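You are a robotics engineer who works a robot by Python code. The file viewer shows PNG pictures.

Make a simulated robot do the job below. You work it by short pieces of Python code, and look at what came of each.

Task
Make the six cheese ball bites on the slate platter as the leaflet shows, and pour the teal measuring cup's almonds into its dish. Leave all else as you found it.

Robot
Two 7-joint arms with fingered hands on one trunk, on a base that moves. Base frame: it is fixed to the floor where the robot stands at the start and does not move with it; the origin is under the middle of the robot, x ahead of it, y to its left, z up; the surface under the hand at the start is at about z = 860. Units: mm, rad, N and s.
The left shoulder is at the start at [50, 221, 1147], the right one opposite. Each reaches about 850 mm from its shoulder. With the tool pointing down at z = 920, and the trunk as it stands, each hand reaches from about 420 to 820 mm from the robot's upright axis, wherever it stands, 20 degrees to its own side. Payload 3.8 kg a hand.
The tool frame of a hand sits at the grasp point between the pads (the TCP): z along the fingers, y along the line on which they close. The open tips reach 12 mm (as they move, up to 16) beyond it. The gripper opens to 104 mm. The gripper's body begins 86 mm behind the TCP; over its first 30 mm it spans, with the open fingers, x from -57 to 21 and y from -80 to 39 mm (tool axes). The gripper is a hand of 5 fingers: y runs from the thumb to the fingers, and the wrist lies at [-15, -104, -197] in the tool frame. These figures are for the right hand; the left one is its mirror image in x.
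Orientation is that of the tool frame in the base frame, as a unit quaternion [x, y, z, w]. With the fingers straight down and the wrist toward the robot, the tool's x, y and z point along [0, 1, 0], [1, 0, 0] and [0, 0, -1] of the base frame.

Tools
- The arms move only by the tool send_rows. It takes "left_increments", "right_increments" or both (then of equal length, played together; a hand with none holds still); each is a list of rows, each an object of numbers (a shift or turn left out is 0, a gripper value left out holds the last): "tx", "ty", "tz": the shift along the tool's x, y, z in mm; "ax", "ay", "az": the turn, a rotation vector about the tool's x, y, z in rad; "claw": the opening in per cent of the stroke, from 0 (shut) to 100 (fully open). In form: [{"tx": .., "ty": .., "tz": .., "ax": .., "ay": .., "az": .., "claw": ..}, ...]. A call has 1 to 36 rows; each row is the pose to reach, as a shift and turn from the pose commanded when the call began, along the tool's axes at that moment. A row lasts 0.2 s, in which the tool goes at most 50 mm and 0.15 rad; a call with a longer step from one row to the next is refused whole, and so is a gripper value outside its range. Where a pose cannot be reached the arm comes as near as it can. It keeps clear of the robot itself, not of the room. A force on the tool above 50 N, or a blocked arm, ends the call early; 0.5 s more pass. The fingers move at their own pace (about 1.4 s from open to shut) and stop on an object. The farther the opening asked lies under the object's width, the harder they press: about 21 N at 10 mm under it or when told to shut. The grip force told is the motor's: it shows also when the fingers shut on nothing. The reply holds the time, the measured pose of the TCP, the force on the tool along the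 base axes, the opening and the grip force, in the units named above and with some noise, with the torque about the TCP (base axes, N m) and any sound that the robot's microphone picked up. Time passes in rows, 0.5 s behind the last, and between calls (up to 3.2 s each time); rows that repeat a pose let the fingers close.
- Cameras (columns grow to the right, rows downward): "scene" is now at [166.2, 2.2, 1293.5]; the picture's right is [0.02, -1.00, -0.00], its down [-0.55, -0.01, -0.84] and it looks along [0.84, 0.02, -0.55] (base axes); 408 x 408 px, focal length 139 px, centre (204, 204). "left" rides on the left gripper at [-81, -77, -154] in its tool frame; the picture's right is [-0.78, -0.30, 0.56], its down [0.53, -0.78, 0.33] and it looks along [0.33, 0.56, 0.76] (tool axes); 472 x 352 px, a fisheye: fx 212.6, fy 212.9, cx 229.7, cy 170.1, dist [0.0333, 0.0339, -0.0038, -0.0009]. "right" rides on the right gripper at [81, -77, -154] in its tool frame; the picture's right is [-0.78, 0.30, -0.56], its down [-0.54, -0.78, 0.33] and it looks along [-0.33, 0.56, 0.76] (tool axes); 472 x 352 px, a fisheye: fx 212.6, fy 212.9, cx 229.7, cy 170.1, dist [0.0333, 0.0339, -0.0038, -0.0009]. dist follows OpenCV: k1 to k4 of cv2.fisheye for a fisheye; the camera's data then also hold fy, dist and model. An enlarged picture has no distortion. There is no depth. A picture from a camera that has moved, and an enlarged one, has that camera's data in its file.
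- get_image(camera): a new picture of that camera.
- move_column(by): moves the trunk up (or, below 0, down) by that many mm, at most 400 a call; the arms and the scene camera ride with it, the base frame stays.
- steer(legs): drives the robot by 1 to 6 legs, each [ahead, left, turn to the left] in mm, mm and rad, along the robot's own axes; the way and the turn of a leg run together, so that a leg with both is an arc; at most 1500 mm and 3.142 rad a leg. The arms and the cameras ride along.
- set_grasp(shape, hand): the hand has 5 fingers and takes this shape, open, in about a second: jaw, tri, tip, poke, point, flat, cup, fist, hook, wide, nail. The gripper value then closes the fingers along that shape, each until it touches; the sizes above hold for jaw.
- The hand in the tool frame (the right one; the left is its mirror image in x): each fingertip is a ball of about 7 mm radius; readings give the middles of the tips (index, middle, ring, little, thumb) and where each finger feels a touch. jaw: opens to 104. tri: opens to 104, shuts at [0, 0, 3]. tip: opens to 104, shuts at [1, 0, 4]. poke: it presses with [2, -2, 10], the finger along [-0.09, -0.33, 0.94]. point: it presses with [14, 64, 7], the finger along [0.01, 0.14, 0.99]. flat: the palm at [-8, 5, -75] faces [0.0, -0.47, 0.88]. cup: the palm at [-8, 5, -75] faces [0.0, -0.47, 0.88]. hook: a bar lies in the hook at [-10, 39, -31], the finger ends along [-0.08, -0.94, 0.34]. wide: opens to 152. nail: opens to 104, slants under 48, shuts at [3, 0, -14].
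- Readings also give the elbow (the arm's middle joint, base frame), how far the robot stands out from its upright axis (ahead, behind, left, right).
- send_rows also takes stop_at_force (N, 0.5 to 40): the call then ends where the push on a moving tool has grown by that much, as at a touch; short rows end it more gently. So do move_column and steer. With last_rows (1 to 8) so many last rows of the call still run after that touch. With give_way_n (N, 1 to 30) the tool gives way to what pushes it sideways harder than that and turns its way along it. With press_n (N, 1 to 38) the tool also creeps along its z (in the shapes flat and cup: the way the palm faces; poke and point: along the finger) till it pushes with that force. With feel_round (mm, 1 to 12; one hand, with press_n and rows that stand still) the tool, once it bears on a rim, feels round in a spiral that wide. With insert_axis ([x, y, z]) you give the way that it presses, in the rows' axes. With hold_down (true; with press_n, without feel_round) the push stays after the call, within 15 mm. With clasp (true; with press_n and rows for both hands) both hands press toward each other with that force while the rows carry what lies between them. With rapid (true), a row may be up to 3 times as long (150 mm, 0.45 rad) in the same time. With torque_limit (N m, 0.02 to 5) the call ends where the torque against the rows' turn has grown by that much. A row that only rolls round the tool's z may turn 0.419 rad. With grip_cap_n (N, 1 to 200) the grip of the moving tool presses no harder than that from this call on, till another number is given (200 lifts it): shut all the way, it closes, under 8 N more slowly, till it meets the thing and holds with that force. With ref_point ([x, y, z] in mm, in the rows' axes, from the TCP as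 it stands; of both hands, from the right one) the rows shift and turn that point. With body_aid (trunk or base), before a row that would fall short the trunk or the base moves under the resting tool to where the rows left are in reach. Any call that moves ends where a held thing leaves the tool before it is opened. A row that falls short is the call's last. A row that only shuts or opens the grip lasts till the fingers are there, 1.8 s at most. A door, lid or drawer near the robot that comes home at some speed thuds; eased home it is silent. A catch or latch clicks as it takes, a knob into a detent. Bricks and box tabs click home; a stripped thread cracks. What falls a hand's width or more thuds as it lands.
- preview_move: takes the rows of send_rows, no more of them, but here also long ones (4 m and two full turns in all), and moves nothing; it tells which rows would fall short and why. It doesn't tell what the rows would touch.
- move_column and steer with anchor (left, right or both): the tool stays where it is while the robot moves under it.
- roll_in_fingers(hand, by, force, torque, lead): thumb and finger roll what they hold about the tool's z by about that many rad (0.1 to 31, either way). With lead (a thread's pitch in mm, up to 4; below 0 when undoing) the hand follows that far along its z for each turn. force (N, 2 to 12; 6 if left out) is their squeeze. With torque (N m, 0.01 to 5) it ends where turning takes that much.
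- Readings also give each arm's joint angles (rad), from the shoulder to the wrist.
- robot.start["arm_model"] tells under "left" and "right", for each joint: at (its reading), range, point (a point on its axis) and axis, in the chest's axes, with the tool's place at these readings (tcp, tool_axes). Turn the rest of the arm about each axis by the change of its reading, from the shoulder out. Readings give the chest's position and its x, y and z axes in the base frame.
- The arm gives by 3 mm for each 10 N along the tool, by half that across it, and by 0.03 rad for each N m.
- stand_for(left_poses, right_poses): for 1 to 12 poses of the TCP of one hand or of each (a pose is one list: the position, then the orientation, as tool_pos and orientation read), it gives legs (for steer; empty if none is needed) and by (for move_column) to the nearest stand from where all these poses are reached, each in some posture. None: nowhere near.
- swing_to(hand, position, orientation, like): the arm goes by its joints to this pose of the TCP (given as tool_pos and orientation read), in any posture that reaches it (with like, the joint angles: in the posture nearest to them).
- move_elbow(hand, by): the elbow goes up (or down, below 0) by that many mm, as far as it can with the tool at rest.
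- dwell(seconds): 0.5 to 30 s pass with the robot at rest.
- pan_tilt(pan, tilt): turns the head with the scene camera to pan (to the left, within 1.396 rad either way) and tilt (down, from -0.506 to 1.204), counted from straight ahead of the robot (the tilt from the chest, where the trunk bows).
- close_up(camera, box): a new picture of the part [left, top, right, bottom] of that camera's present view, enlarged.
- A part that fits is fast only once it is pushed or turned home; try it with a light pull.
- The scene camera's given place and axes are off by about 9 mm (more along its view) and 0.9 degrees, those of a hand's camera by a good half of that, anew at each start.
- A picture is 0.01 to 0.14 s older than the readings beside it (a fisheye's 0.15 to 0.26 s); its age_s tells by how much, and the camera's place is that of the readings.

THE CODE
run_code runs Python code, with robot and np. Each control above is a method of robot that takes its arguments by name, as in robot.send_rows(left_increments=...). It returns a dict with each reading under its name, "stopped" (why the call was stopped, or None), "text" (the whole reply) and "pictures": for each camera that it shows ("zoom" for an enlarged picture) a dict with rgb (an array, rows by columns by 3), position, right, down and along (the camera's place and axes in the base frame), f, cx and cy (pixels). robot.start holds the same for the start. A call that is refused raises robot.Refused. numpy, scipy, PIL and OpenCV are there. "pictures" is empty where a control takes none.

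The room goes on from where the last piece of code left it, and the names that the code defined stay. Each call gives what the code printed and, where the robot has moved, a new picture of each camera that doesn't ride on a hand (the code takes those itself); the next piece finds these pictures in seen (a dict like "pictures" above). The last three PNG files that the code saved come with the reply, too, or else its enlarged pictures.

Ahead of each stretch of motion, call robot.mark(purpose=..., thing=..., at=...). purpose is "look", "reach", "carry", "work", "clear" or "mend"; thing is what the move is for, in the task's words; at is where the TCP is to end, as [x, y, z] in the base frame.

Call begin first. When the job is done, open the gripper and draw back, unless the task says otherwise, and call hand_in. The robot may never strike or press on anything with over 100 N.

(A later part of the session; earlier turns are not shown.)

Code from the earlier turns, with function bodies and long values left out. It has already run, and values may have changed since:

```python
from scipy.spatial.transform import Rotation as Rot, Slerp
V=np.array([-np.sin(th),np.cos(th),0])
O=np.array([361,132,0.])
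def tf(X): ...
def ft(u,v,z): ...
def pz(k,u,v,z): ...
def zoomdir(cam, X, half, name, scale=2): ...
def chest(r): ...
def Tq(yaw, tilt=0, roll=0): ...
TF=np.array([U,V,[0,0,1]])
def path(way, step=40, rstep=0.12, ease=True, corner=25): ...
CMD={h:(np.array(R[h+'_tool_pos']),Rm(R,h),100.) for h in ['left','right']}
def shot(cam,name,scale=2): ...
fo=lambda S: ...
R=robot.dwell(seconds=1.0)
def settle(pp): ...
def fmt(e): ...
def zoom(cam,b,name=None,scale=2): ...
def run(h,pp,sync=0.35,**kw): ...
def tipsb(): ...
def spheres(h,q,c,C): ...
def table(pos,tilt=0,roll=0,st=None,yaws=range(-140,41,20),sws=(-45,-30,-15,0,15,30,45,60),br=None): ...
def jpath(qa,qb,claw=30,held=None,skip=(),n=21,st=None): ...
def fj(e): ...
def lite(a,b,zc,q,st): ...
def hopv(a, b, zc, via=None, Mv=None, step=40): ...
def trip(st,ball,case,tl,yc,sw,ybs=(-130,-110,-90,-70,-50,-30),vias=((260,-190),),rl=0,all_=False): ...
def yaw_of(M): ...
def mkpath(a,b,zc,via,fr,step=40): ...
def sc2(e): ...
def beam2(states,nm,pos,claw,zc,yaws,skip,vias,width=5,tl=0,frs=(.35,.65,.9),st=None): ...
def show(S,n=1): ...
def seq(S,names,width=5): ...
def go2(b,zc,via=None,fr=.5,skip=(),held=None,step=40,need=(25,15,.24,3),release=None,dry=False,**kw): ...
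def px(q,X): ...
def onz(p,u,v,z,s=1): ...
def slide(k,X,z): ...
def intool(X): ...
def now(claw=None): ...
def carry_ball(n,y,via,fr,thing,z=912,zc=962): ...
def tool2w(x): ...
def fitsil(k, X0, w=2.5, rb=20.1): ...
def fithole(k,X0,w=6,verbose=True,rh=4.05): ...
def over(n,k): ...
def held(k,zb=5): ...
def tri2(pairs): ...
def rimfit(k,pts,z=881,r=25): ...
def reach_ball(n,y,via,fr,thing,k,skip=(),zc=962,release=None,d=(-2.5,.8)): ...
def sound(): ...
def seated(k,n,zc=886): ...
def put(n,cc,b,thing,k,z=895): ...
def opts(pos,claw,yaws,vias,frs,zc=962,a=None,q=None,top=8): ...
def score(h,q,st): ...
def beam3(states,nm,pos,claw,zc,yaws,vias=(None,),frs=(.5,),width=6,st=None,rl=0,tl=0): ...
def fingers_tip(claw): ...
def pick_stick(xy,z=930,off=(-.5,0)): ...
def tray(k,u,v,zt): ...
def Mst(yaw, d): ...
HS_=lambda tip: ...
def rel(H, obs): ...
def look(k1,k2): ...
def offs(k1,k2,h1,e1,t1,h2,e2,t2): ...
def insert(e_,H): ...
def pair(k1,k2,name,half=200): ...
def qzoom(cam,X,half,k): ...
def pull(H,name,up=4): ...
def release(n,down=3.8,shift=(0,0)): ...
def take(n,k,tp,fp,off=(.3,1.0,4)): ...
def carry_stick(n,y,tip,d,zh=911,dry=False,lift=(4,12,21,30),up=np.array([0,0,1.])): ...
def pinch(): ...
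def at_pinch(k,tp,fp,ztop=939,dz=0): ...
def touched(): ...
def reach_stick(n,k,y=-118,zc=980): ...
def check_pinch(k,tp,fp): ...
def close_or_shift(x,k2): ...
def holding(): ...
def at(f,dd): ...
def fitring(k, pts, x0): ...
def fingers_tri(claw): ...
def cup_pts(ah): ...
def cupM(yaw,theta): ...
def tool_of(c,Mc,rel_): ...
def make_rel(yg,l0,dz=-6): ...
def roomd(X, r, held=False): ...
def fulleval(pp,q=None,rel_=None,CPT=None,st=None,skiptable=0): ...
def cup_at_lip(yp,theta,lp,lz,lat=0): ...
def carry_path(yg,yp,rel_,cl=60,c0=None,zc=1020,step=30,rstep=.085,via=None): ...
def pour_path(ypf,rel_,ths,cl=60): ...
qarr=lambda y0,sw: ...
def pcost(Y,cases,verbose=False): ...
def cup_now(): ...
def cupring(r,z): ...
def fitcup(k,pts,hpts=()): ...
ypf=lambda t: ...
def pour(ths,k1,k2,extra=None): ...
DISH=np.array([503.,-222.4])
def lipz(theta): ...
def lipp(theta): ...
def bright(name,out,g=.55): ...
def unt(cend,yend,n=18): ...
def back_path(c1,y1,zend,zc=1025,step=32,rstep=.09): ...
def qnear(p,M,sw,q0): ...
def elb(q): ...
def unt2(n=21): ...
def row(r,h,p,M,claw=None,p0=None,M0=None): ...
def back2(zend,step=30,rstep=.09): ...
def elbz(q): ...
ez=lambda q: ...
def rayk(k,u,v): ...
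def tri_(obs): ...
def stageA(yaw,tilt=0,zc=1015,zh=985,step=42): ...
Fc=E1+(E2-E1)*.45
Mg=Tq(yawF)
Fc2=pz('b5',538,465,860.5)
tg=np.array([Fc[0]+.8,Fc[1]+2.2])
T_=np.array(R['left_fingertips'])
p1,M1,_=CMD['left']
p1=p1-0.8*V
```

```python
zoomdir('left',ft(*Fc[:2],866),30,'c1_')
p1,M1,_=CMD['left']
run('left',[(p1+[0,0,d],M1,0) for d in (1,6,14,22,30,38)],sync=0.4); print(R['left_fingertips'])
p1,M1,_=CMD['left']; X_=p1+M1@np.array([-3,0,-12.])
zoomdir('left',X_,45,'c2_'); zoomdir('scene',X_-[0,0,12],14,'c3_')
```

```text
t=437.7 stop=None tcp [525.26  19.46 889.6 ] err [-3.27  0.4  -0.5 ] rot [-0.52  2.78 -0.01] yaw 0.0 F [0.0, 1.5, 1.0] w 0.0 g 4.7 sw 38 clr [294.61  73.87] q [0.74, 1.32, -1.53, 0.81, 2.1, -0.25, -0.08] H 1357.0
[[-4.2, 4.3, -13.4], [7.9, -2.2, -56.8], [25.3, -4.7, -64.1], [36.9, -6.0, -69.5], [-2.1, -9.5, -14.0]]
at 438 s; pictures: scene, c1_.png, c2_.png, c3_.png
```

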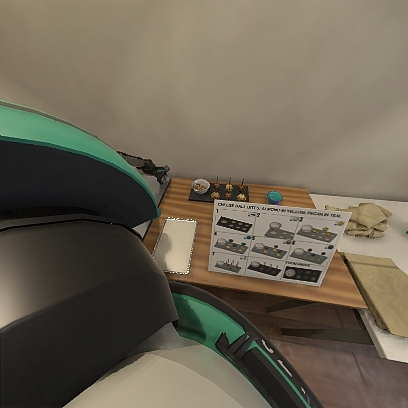

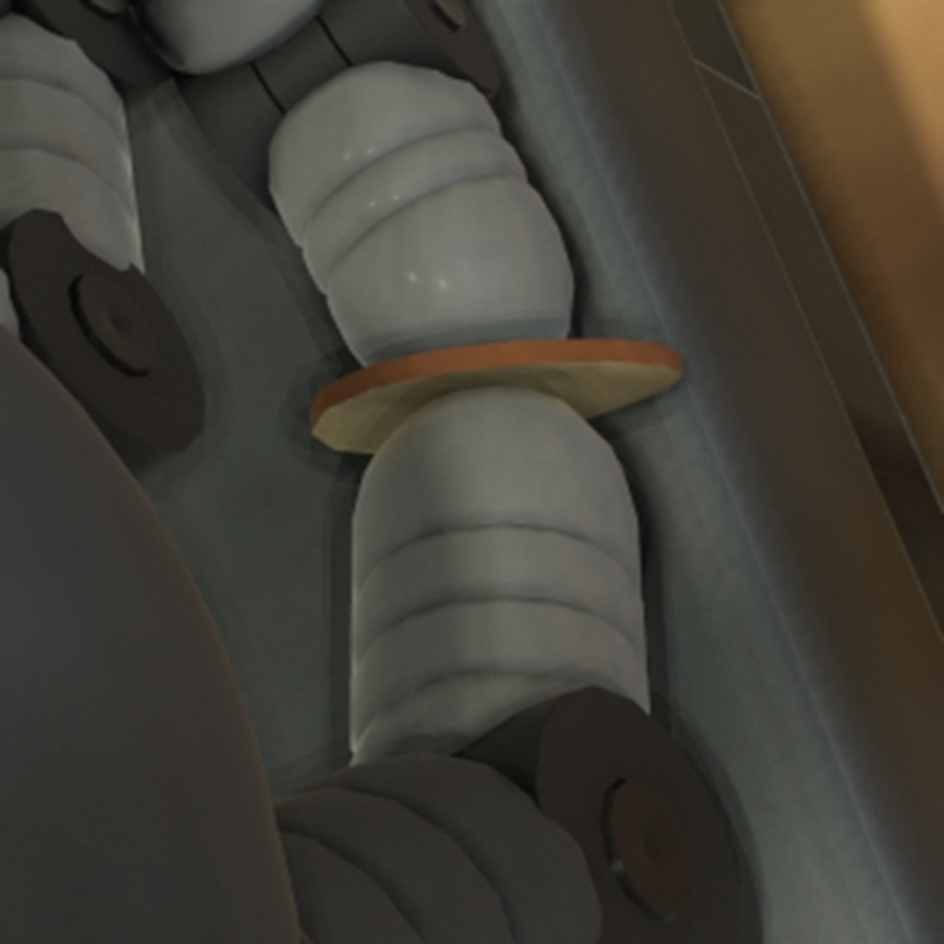

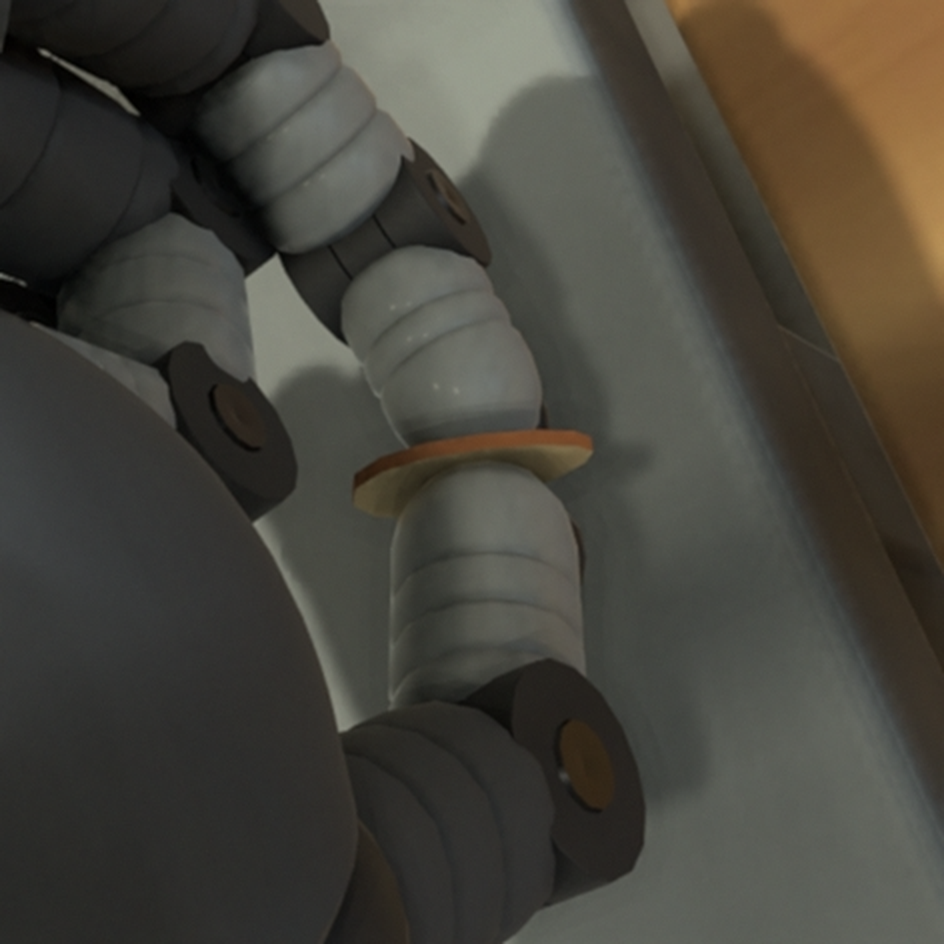

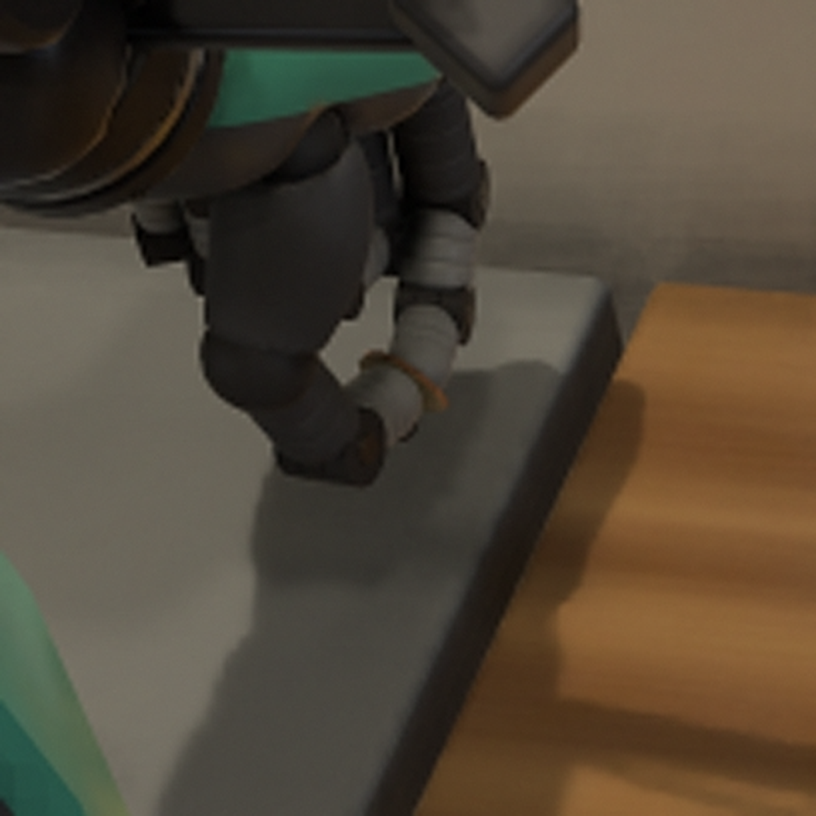

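```python
p1,M1,_=CMD['left']; a=tf(p1); Md=Tq(0); pd=ft(DISH[0]+2,DISH[1]+3,919)
pa=settle(path([(p1,M1,0),(ft(a[0]-3,a[1]-35,935),Md,0),(ft(508,-150,948),Md,0),(ft(DISH[0]+2,DISH[1]+10,943),Md,0),(pd,Md,0)],step=32,corner=14))
e=fulleval(pa); print(fmt(e),e['m'],np.round([tf(x[0]) for x in pa]))
if e['leaf']>40 and e['dq']<.25 and e['jm']>.3:
    robot.mark(purpose='mend',thing='stray almond flake',at=[float(x) for x in pd])
    run('left',pa,sync=0.3)
    p1,M1,_=CMD['left']; zoomdir('left',p1,70,'d1'); zoomdir('scene',p1,17,'d2')
```

```text
leaf 163 wall 73 jm 0.86 dq 0.33 sw 18 n 12 j4 0.89 q [1.06, 1.22, -1.63, 1.33, 0.76, -0.66, 1.32] {'h_dish': (-13, 11), 'h_table': (31, 0), 'h_stick': (71, 10), 'h_ball': (55, 10)} [[ 526.    9.  902.]
 [ 525.   -8.  925.]
 [ 522.  -32.  937.]
 [ 519.  -61.  939.]
 [ 515.  -89.  942.]
 [ 512. -118.  945.]
 [ 509. -147.  947.]
 [ 507. -175.  946.]
 [ 505. -204.  943.]
 [ 505. -217.  929.]
 [ 505. -219.  920.]
 [ 505. -219.  919.]]
at 438 s; pictures: none, as the robot has not moved
```

```python
for yd in (0,8,16):
    Md=Tq(yd); sl=Slerp([0,1],Rot.from_matrix([M1,Md])); pd=ft(DISH[0]+2,DISH[1]+3,923)
    pa=settle(path([(p1,M1,0),(ft(a[0]-3,a[1]-35,935),sl(.5).as_matrix(),0),(ft(508,-150,950),Md,0),(ft(DISH[0]+2,DISH[1]+10,946),Md,0),(pd,Md,0)],step=28,corner=14))
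    e=fulleval(pa); dd=[]
    for (p_,M_,_),q_ in zip(pa,e['Q']):
        X,r=spheres('left',q_,*chest(R)); Fn=np.array([[-3,-35,-15,11],[-3,-15,-15,8],[-3,15,-14,8],[-3,30,-22,10],[9,0,-47,9],[25,0,-55,9]],float)
        X=np.r_[X,p_+Fn[:,:3]@M_.T]; r=np.r_[r,Fn[:,3]]; dd.append(roomd((X-O)@TF.T,r)['dish'])
    print(yd,fmt(e),np.round(dd))
```

```text
0 leaf 163 wall 73 jm 0.85 dq 0.30 sw 18 n 13 j4 0.88 q [1.07, 1.23, -1.63, 1.34, 0.77, -0.67, 1.31] [153. 151. 134. 111.  88.  67.  49.  37.  32.  29.  15.   8.   6.]
8 leaf 155 wall 73 jm 0.84 dq 0.41 sw 18 n 13 j4 0.89 q [1.09, 1.2, -1.65, 1.34, 0.74, -0.78, 1.46] [152. 150. 132. 108.  84.  63.  46.  36.  32.  29.  15.   8.   6.]
16 leaf 149 wall 72 jm 0.82 dq 0.49 sw 17 n 13 j4 0.90 q [1.11, 1.17, -1.66, 1.32, 0.73, -0.88, 1.59] [151. 148. 129. 105.  81.  60.  43.  34.  32.  29.  15.   8.   6.]
at 438 s; pictures: none, as the robot has not moved
```

```python
Md=Tq(-8); sl=Slerp([0,1],Rot.from_matrix([M1,Md])); pd=ft(DISH[0]+3,DISH[1]+3,925)
pa=settle(path([(p1,M1,0),(ft(a[0]-3,a[1]-35,935),sl(.3).as_matrix(),0),(ft(508,-150,950),Md,0),(ft(DISH[0]+3,DISH[1]+10,946),Md,0),(pd,Md,0)],step=25,corner=14))
e=fulleval(pa); print(fmt(e))
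if e['leaf']>40 and e['dq']<.3 and e['jm']>.3:
    robot.mark(purpose='mend',thing='stray almond flake',at=[float(x) for x in pd])
    run('left',pa,sync=0.3)
    p2,M2,_=CMD['left']; zoomdir('left',p2,70,'d1'); zoomdir('scene',p2,17,'d2')
```

```text
leaf 174 wall 72 jm 0.84 dq 0.22 sw 19 n 14 j4 0.87 q [1.05, 1.25, -1.61, 1.32, 0.85, -0.57, 1.11]
t=441.4 stop=None tcp [ 505.72 -220.91  922.8 ] err [-0.28 -1.51 -2.2 ] rot [5.62 0.64 4.1 ] yaw -7.8 F [0.3, 0.8, 0.1] w 0.0 g 5.2 sw 20 clr [172.87  90.93] q [1.11, 1.26, -1.68, 1.34, 0.84, -0.57, 1.14] H 1354.5
at 442 s; pictures: scene, d1.png, d2.png
```

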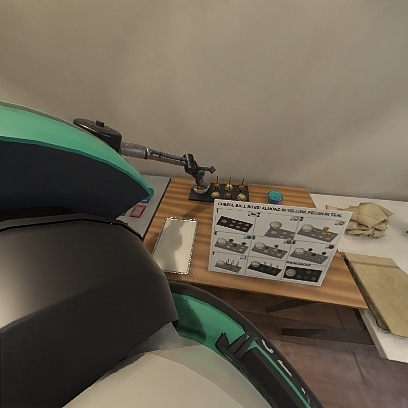

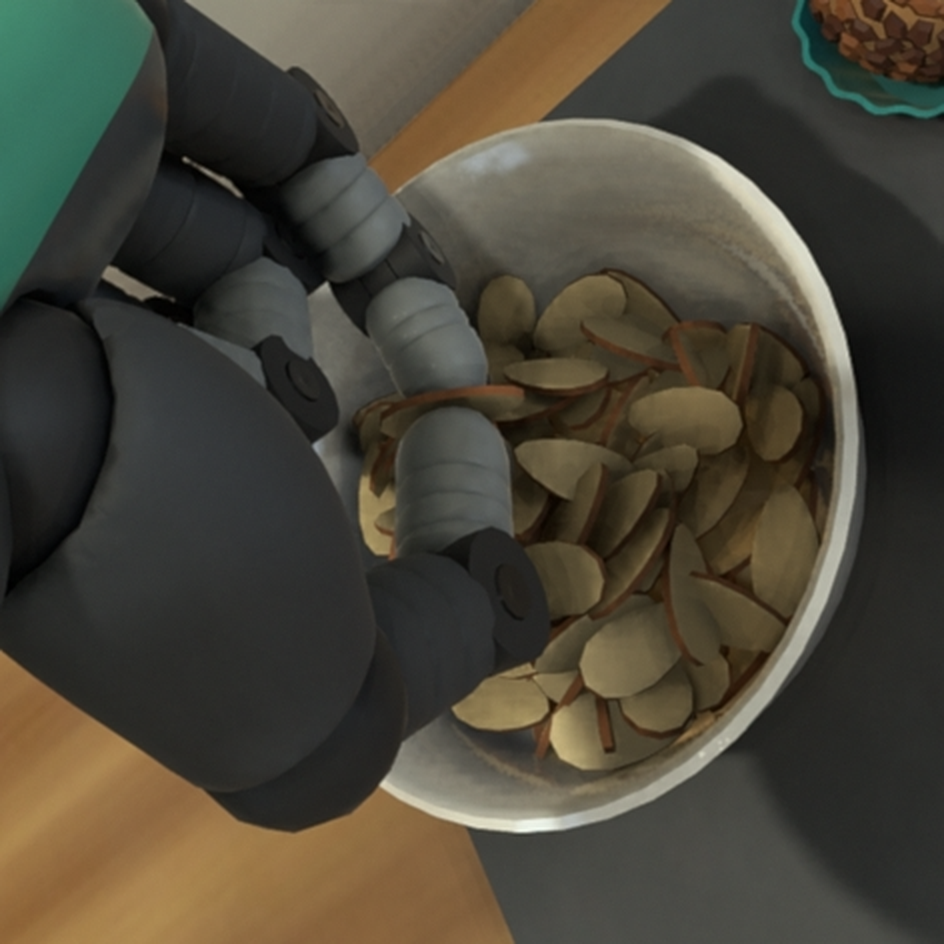

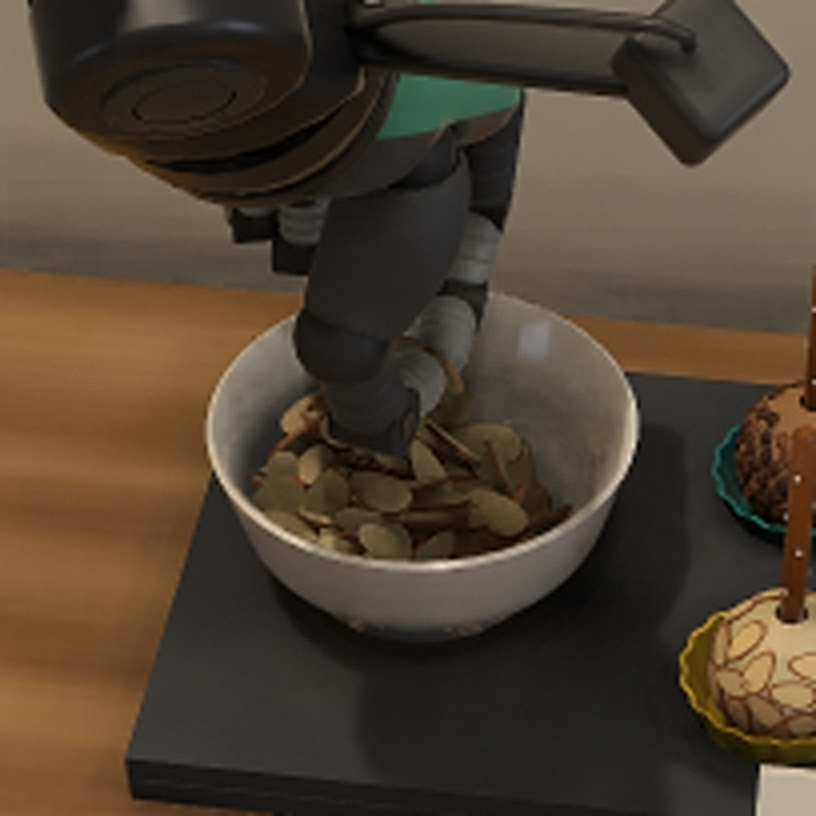

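```python
p2,M2,_=CMD['left']; pe=ft(400,-190,1075); Me=Tq(-8)
robot.mark(purpose='clear',thing='dish',at=[float(x) for x in pe])
up=path([(p2+[0,0,2],M2,22),(p2+[0,0,45],M2,30),(ft(480,-212,1020),Me,100),(pe,Me,100)],step=35,corner=18)
e=fulleval(up); print(fmt(e),e['m'])
run('left',[(p2,M2,22),(p2+[0,0,1],M2,22)]+up,sync=0.3,grip_cap_n=200)
shot('left','e1'); zoomdir('scene',ft(500,-400,900),48,'e2'); zoomdir('left',ft(500,-300,890),110,'e3')
```

```text
leaf 136 wall 91 jm 0.46 dq 0.13 sw 10 n 8 j4 1.38 q [1.29, 1.78, -1.57, 2.05, 0.91, -0.9, 1.08] {'h_dish': (10, 0), 'h_table': (58, 0), 'h_stick': (67, 0), 'h_ball': (57, 0)}
t=445.3 stop=None tcp [ 398.33 -190.39 1074.2 ] err [-1.67 -0.39 -0.8 ] rot [ 4.06  1.89 -7.14] yaw -8.4 F [-0.1, 0.6, 0.0] w 93.6 g 0.0 sw 11 clr [134.74 199.09] q [1.23, 1.79, -1.52, 2.06, 0.91, -0.9, 1.09] H 1354.5
at 446 s; pictures: scene, e1.png, e2.png, e3.png
```

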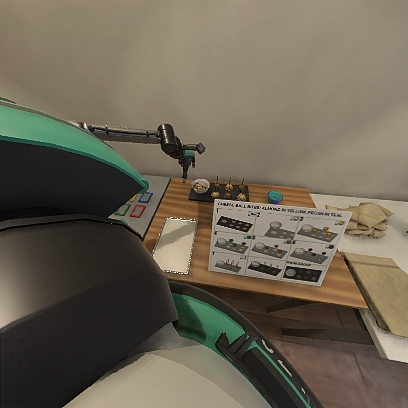

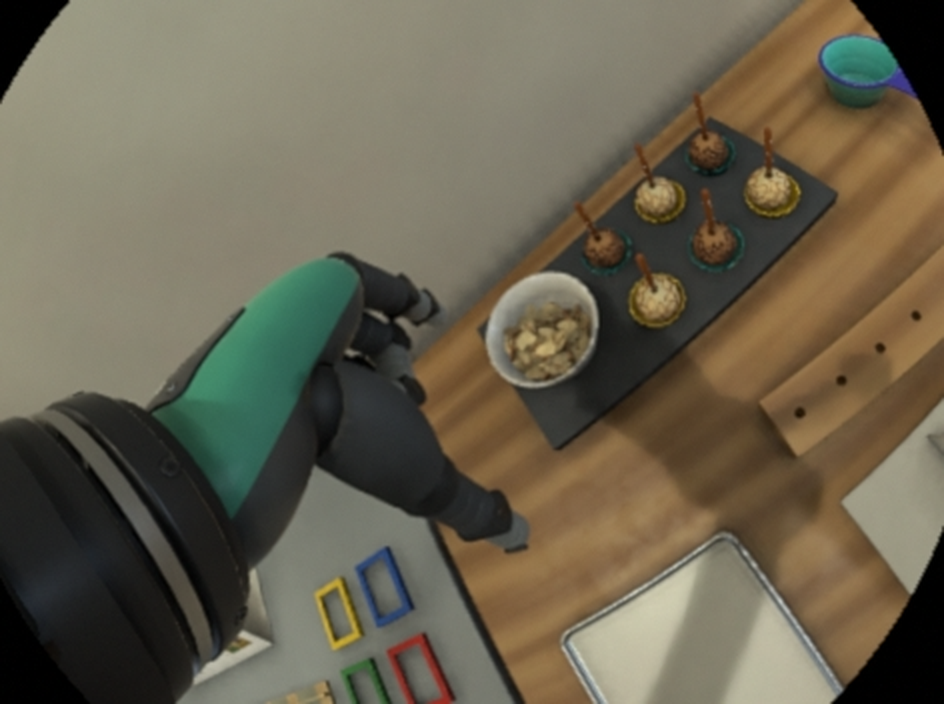

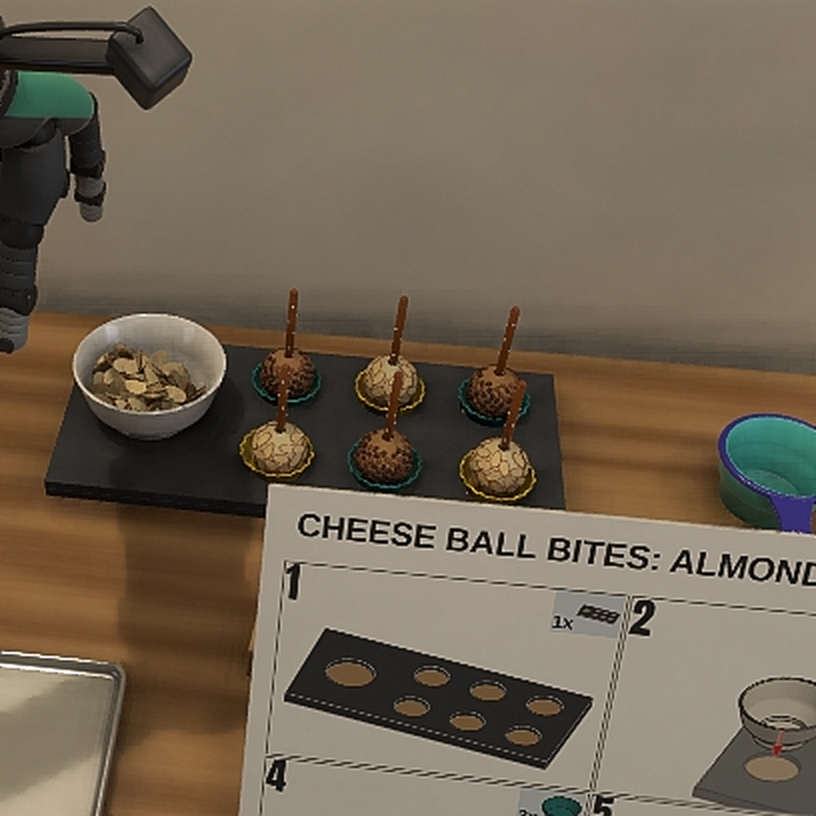

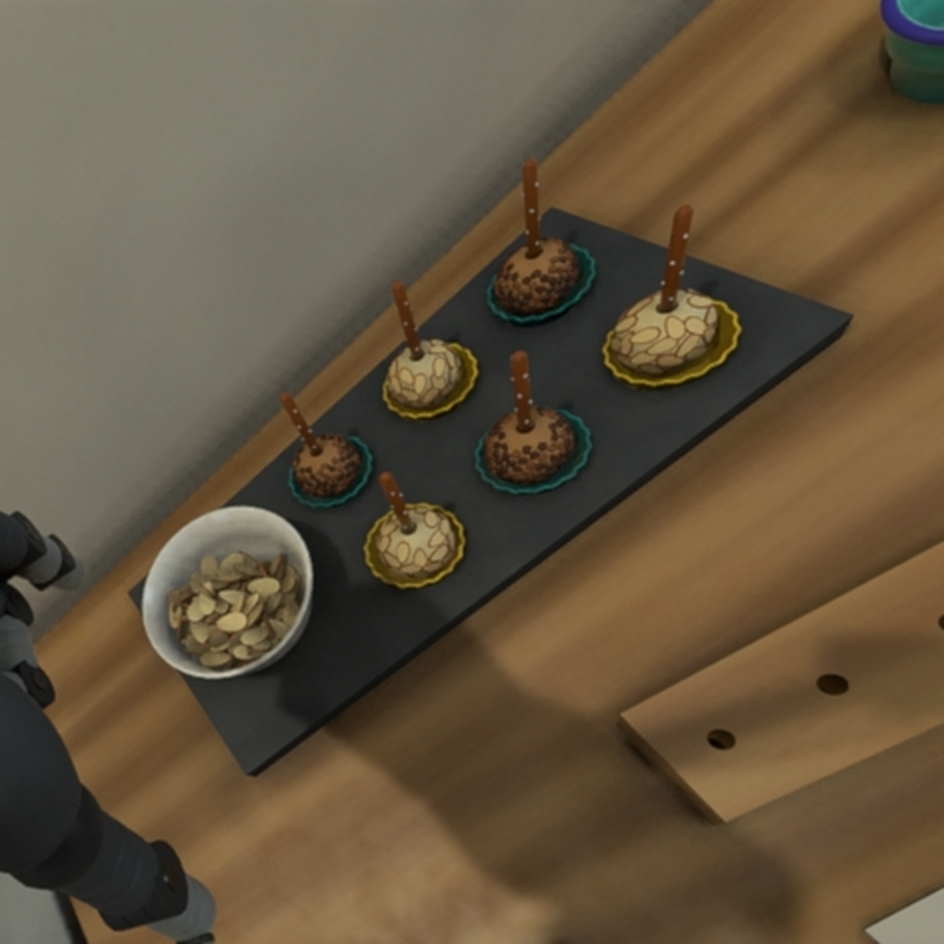

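```python
zoom('scene',[208,195,352,339],'f1_'); zoom('left',[110,235,290,352],'f2_'); zoom('scene',[110,165,200,255],'f3_')
```

```text
at 449 s; pictures: f1_.png, f2_.png, f3_.png
```

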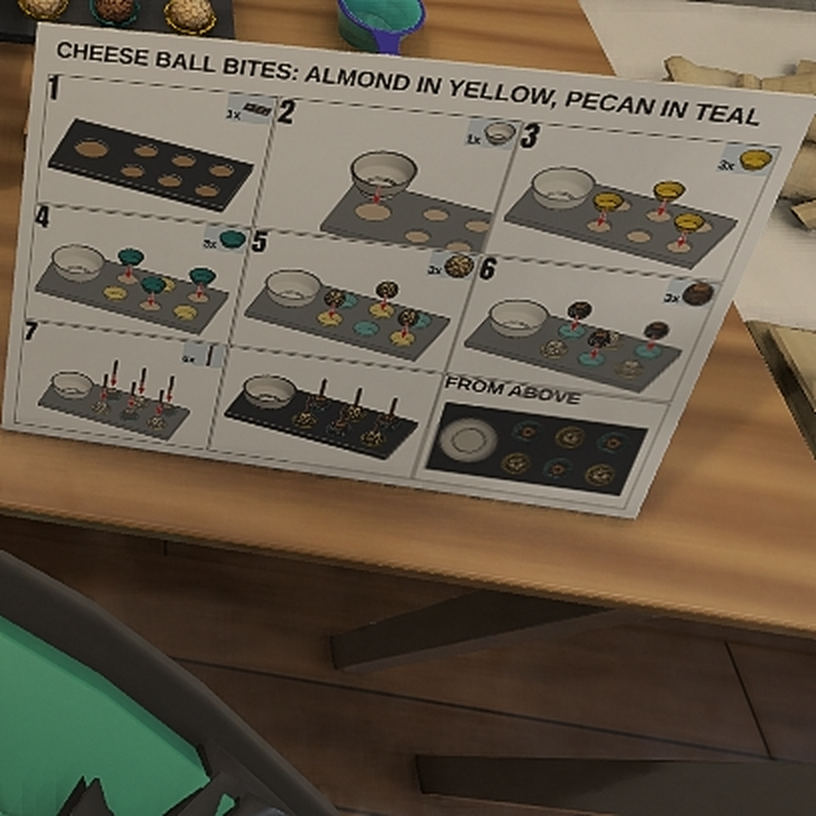

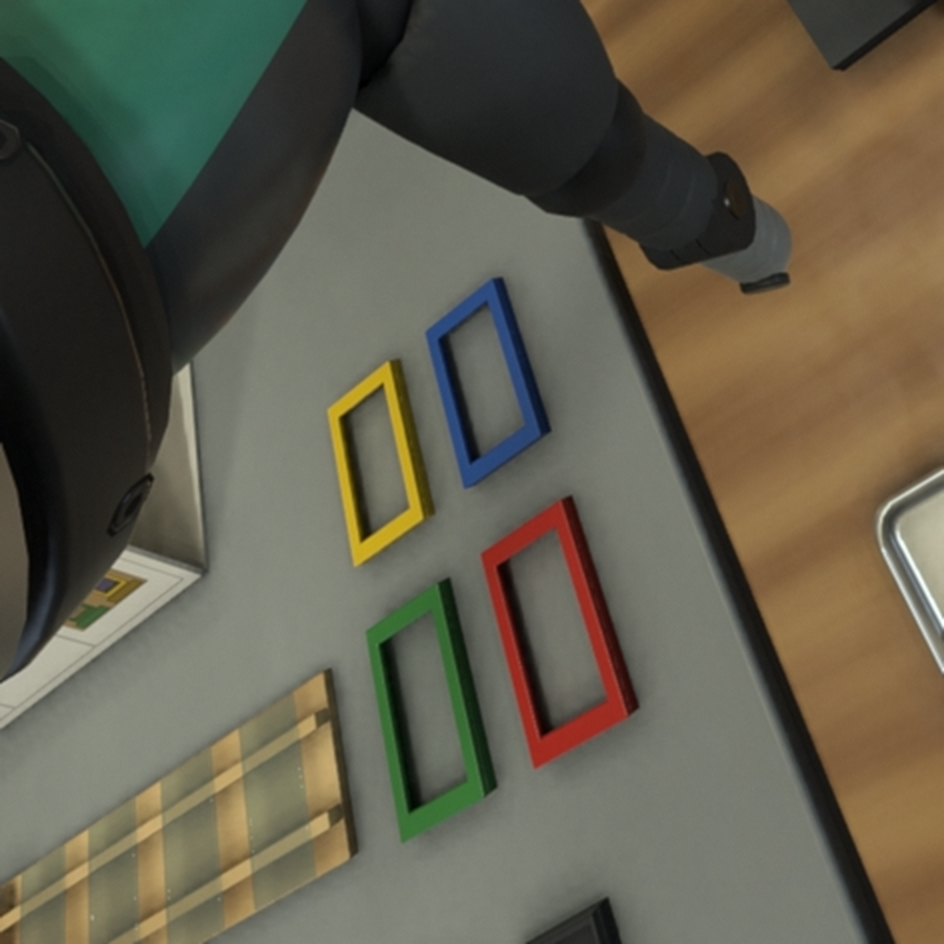

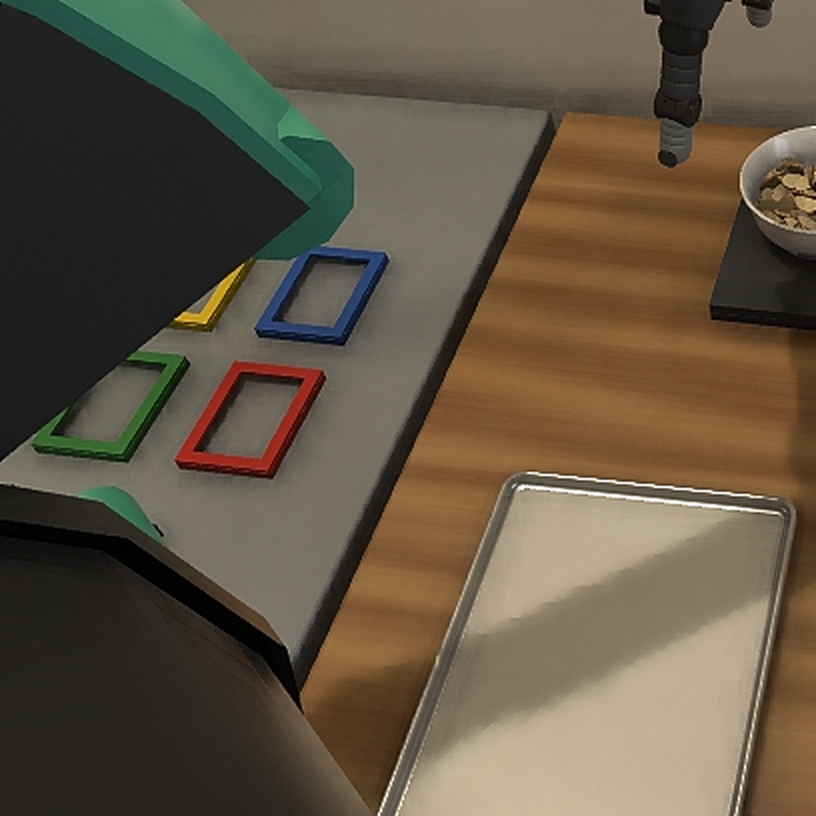

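Request:
hand_in()

```text
Handed in.
```

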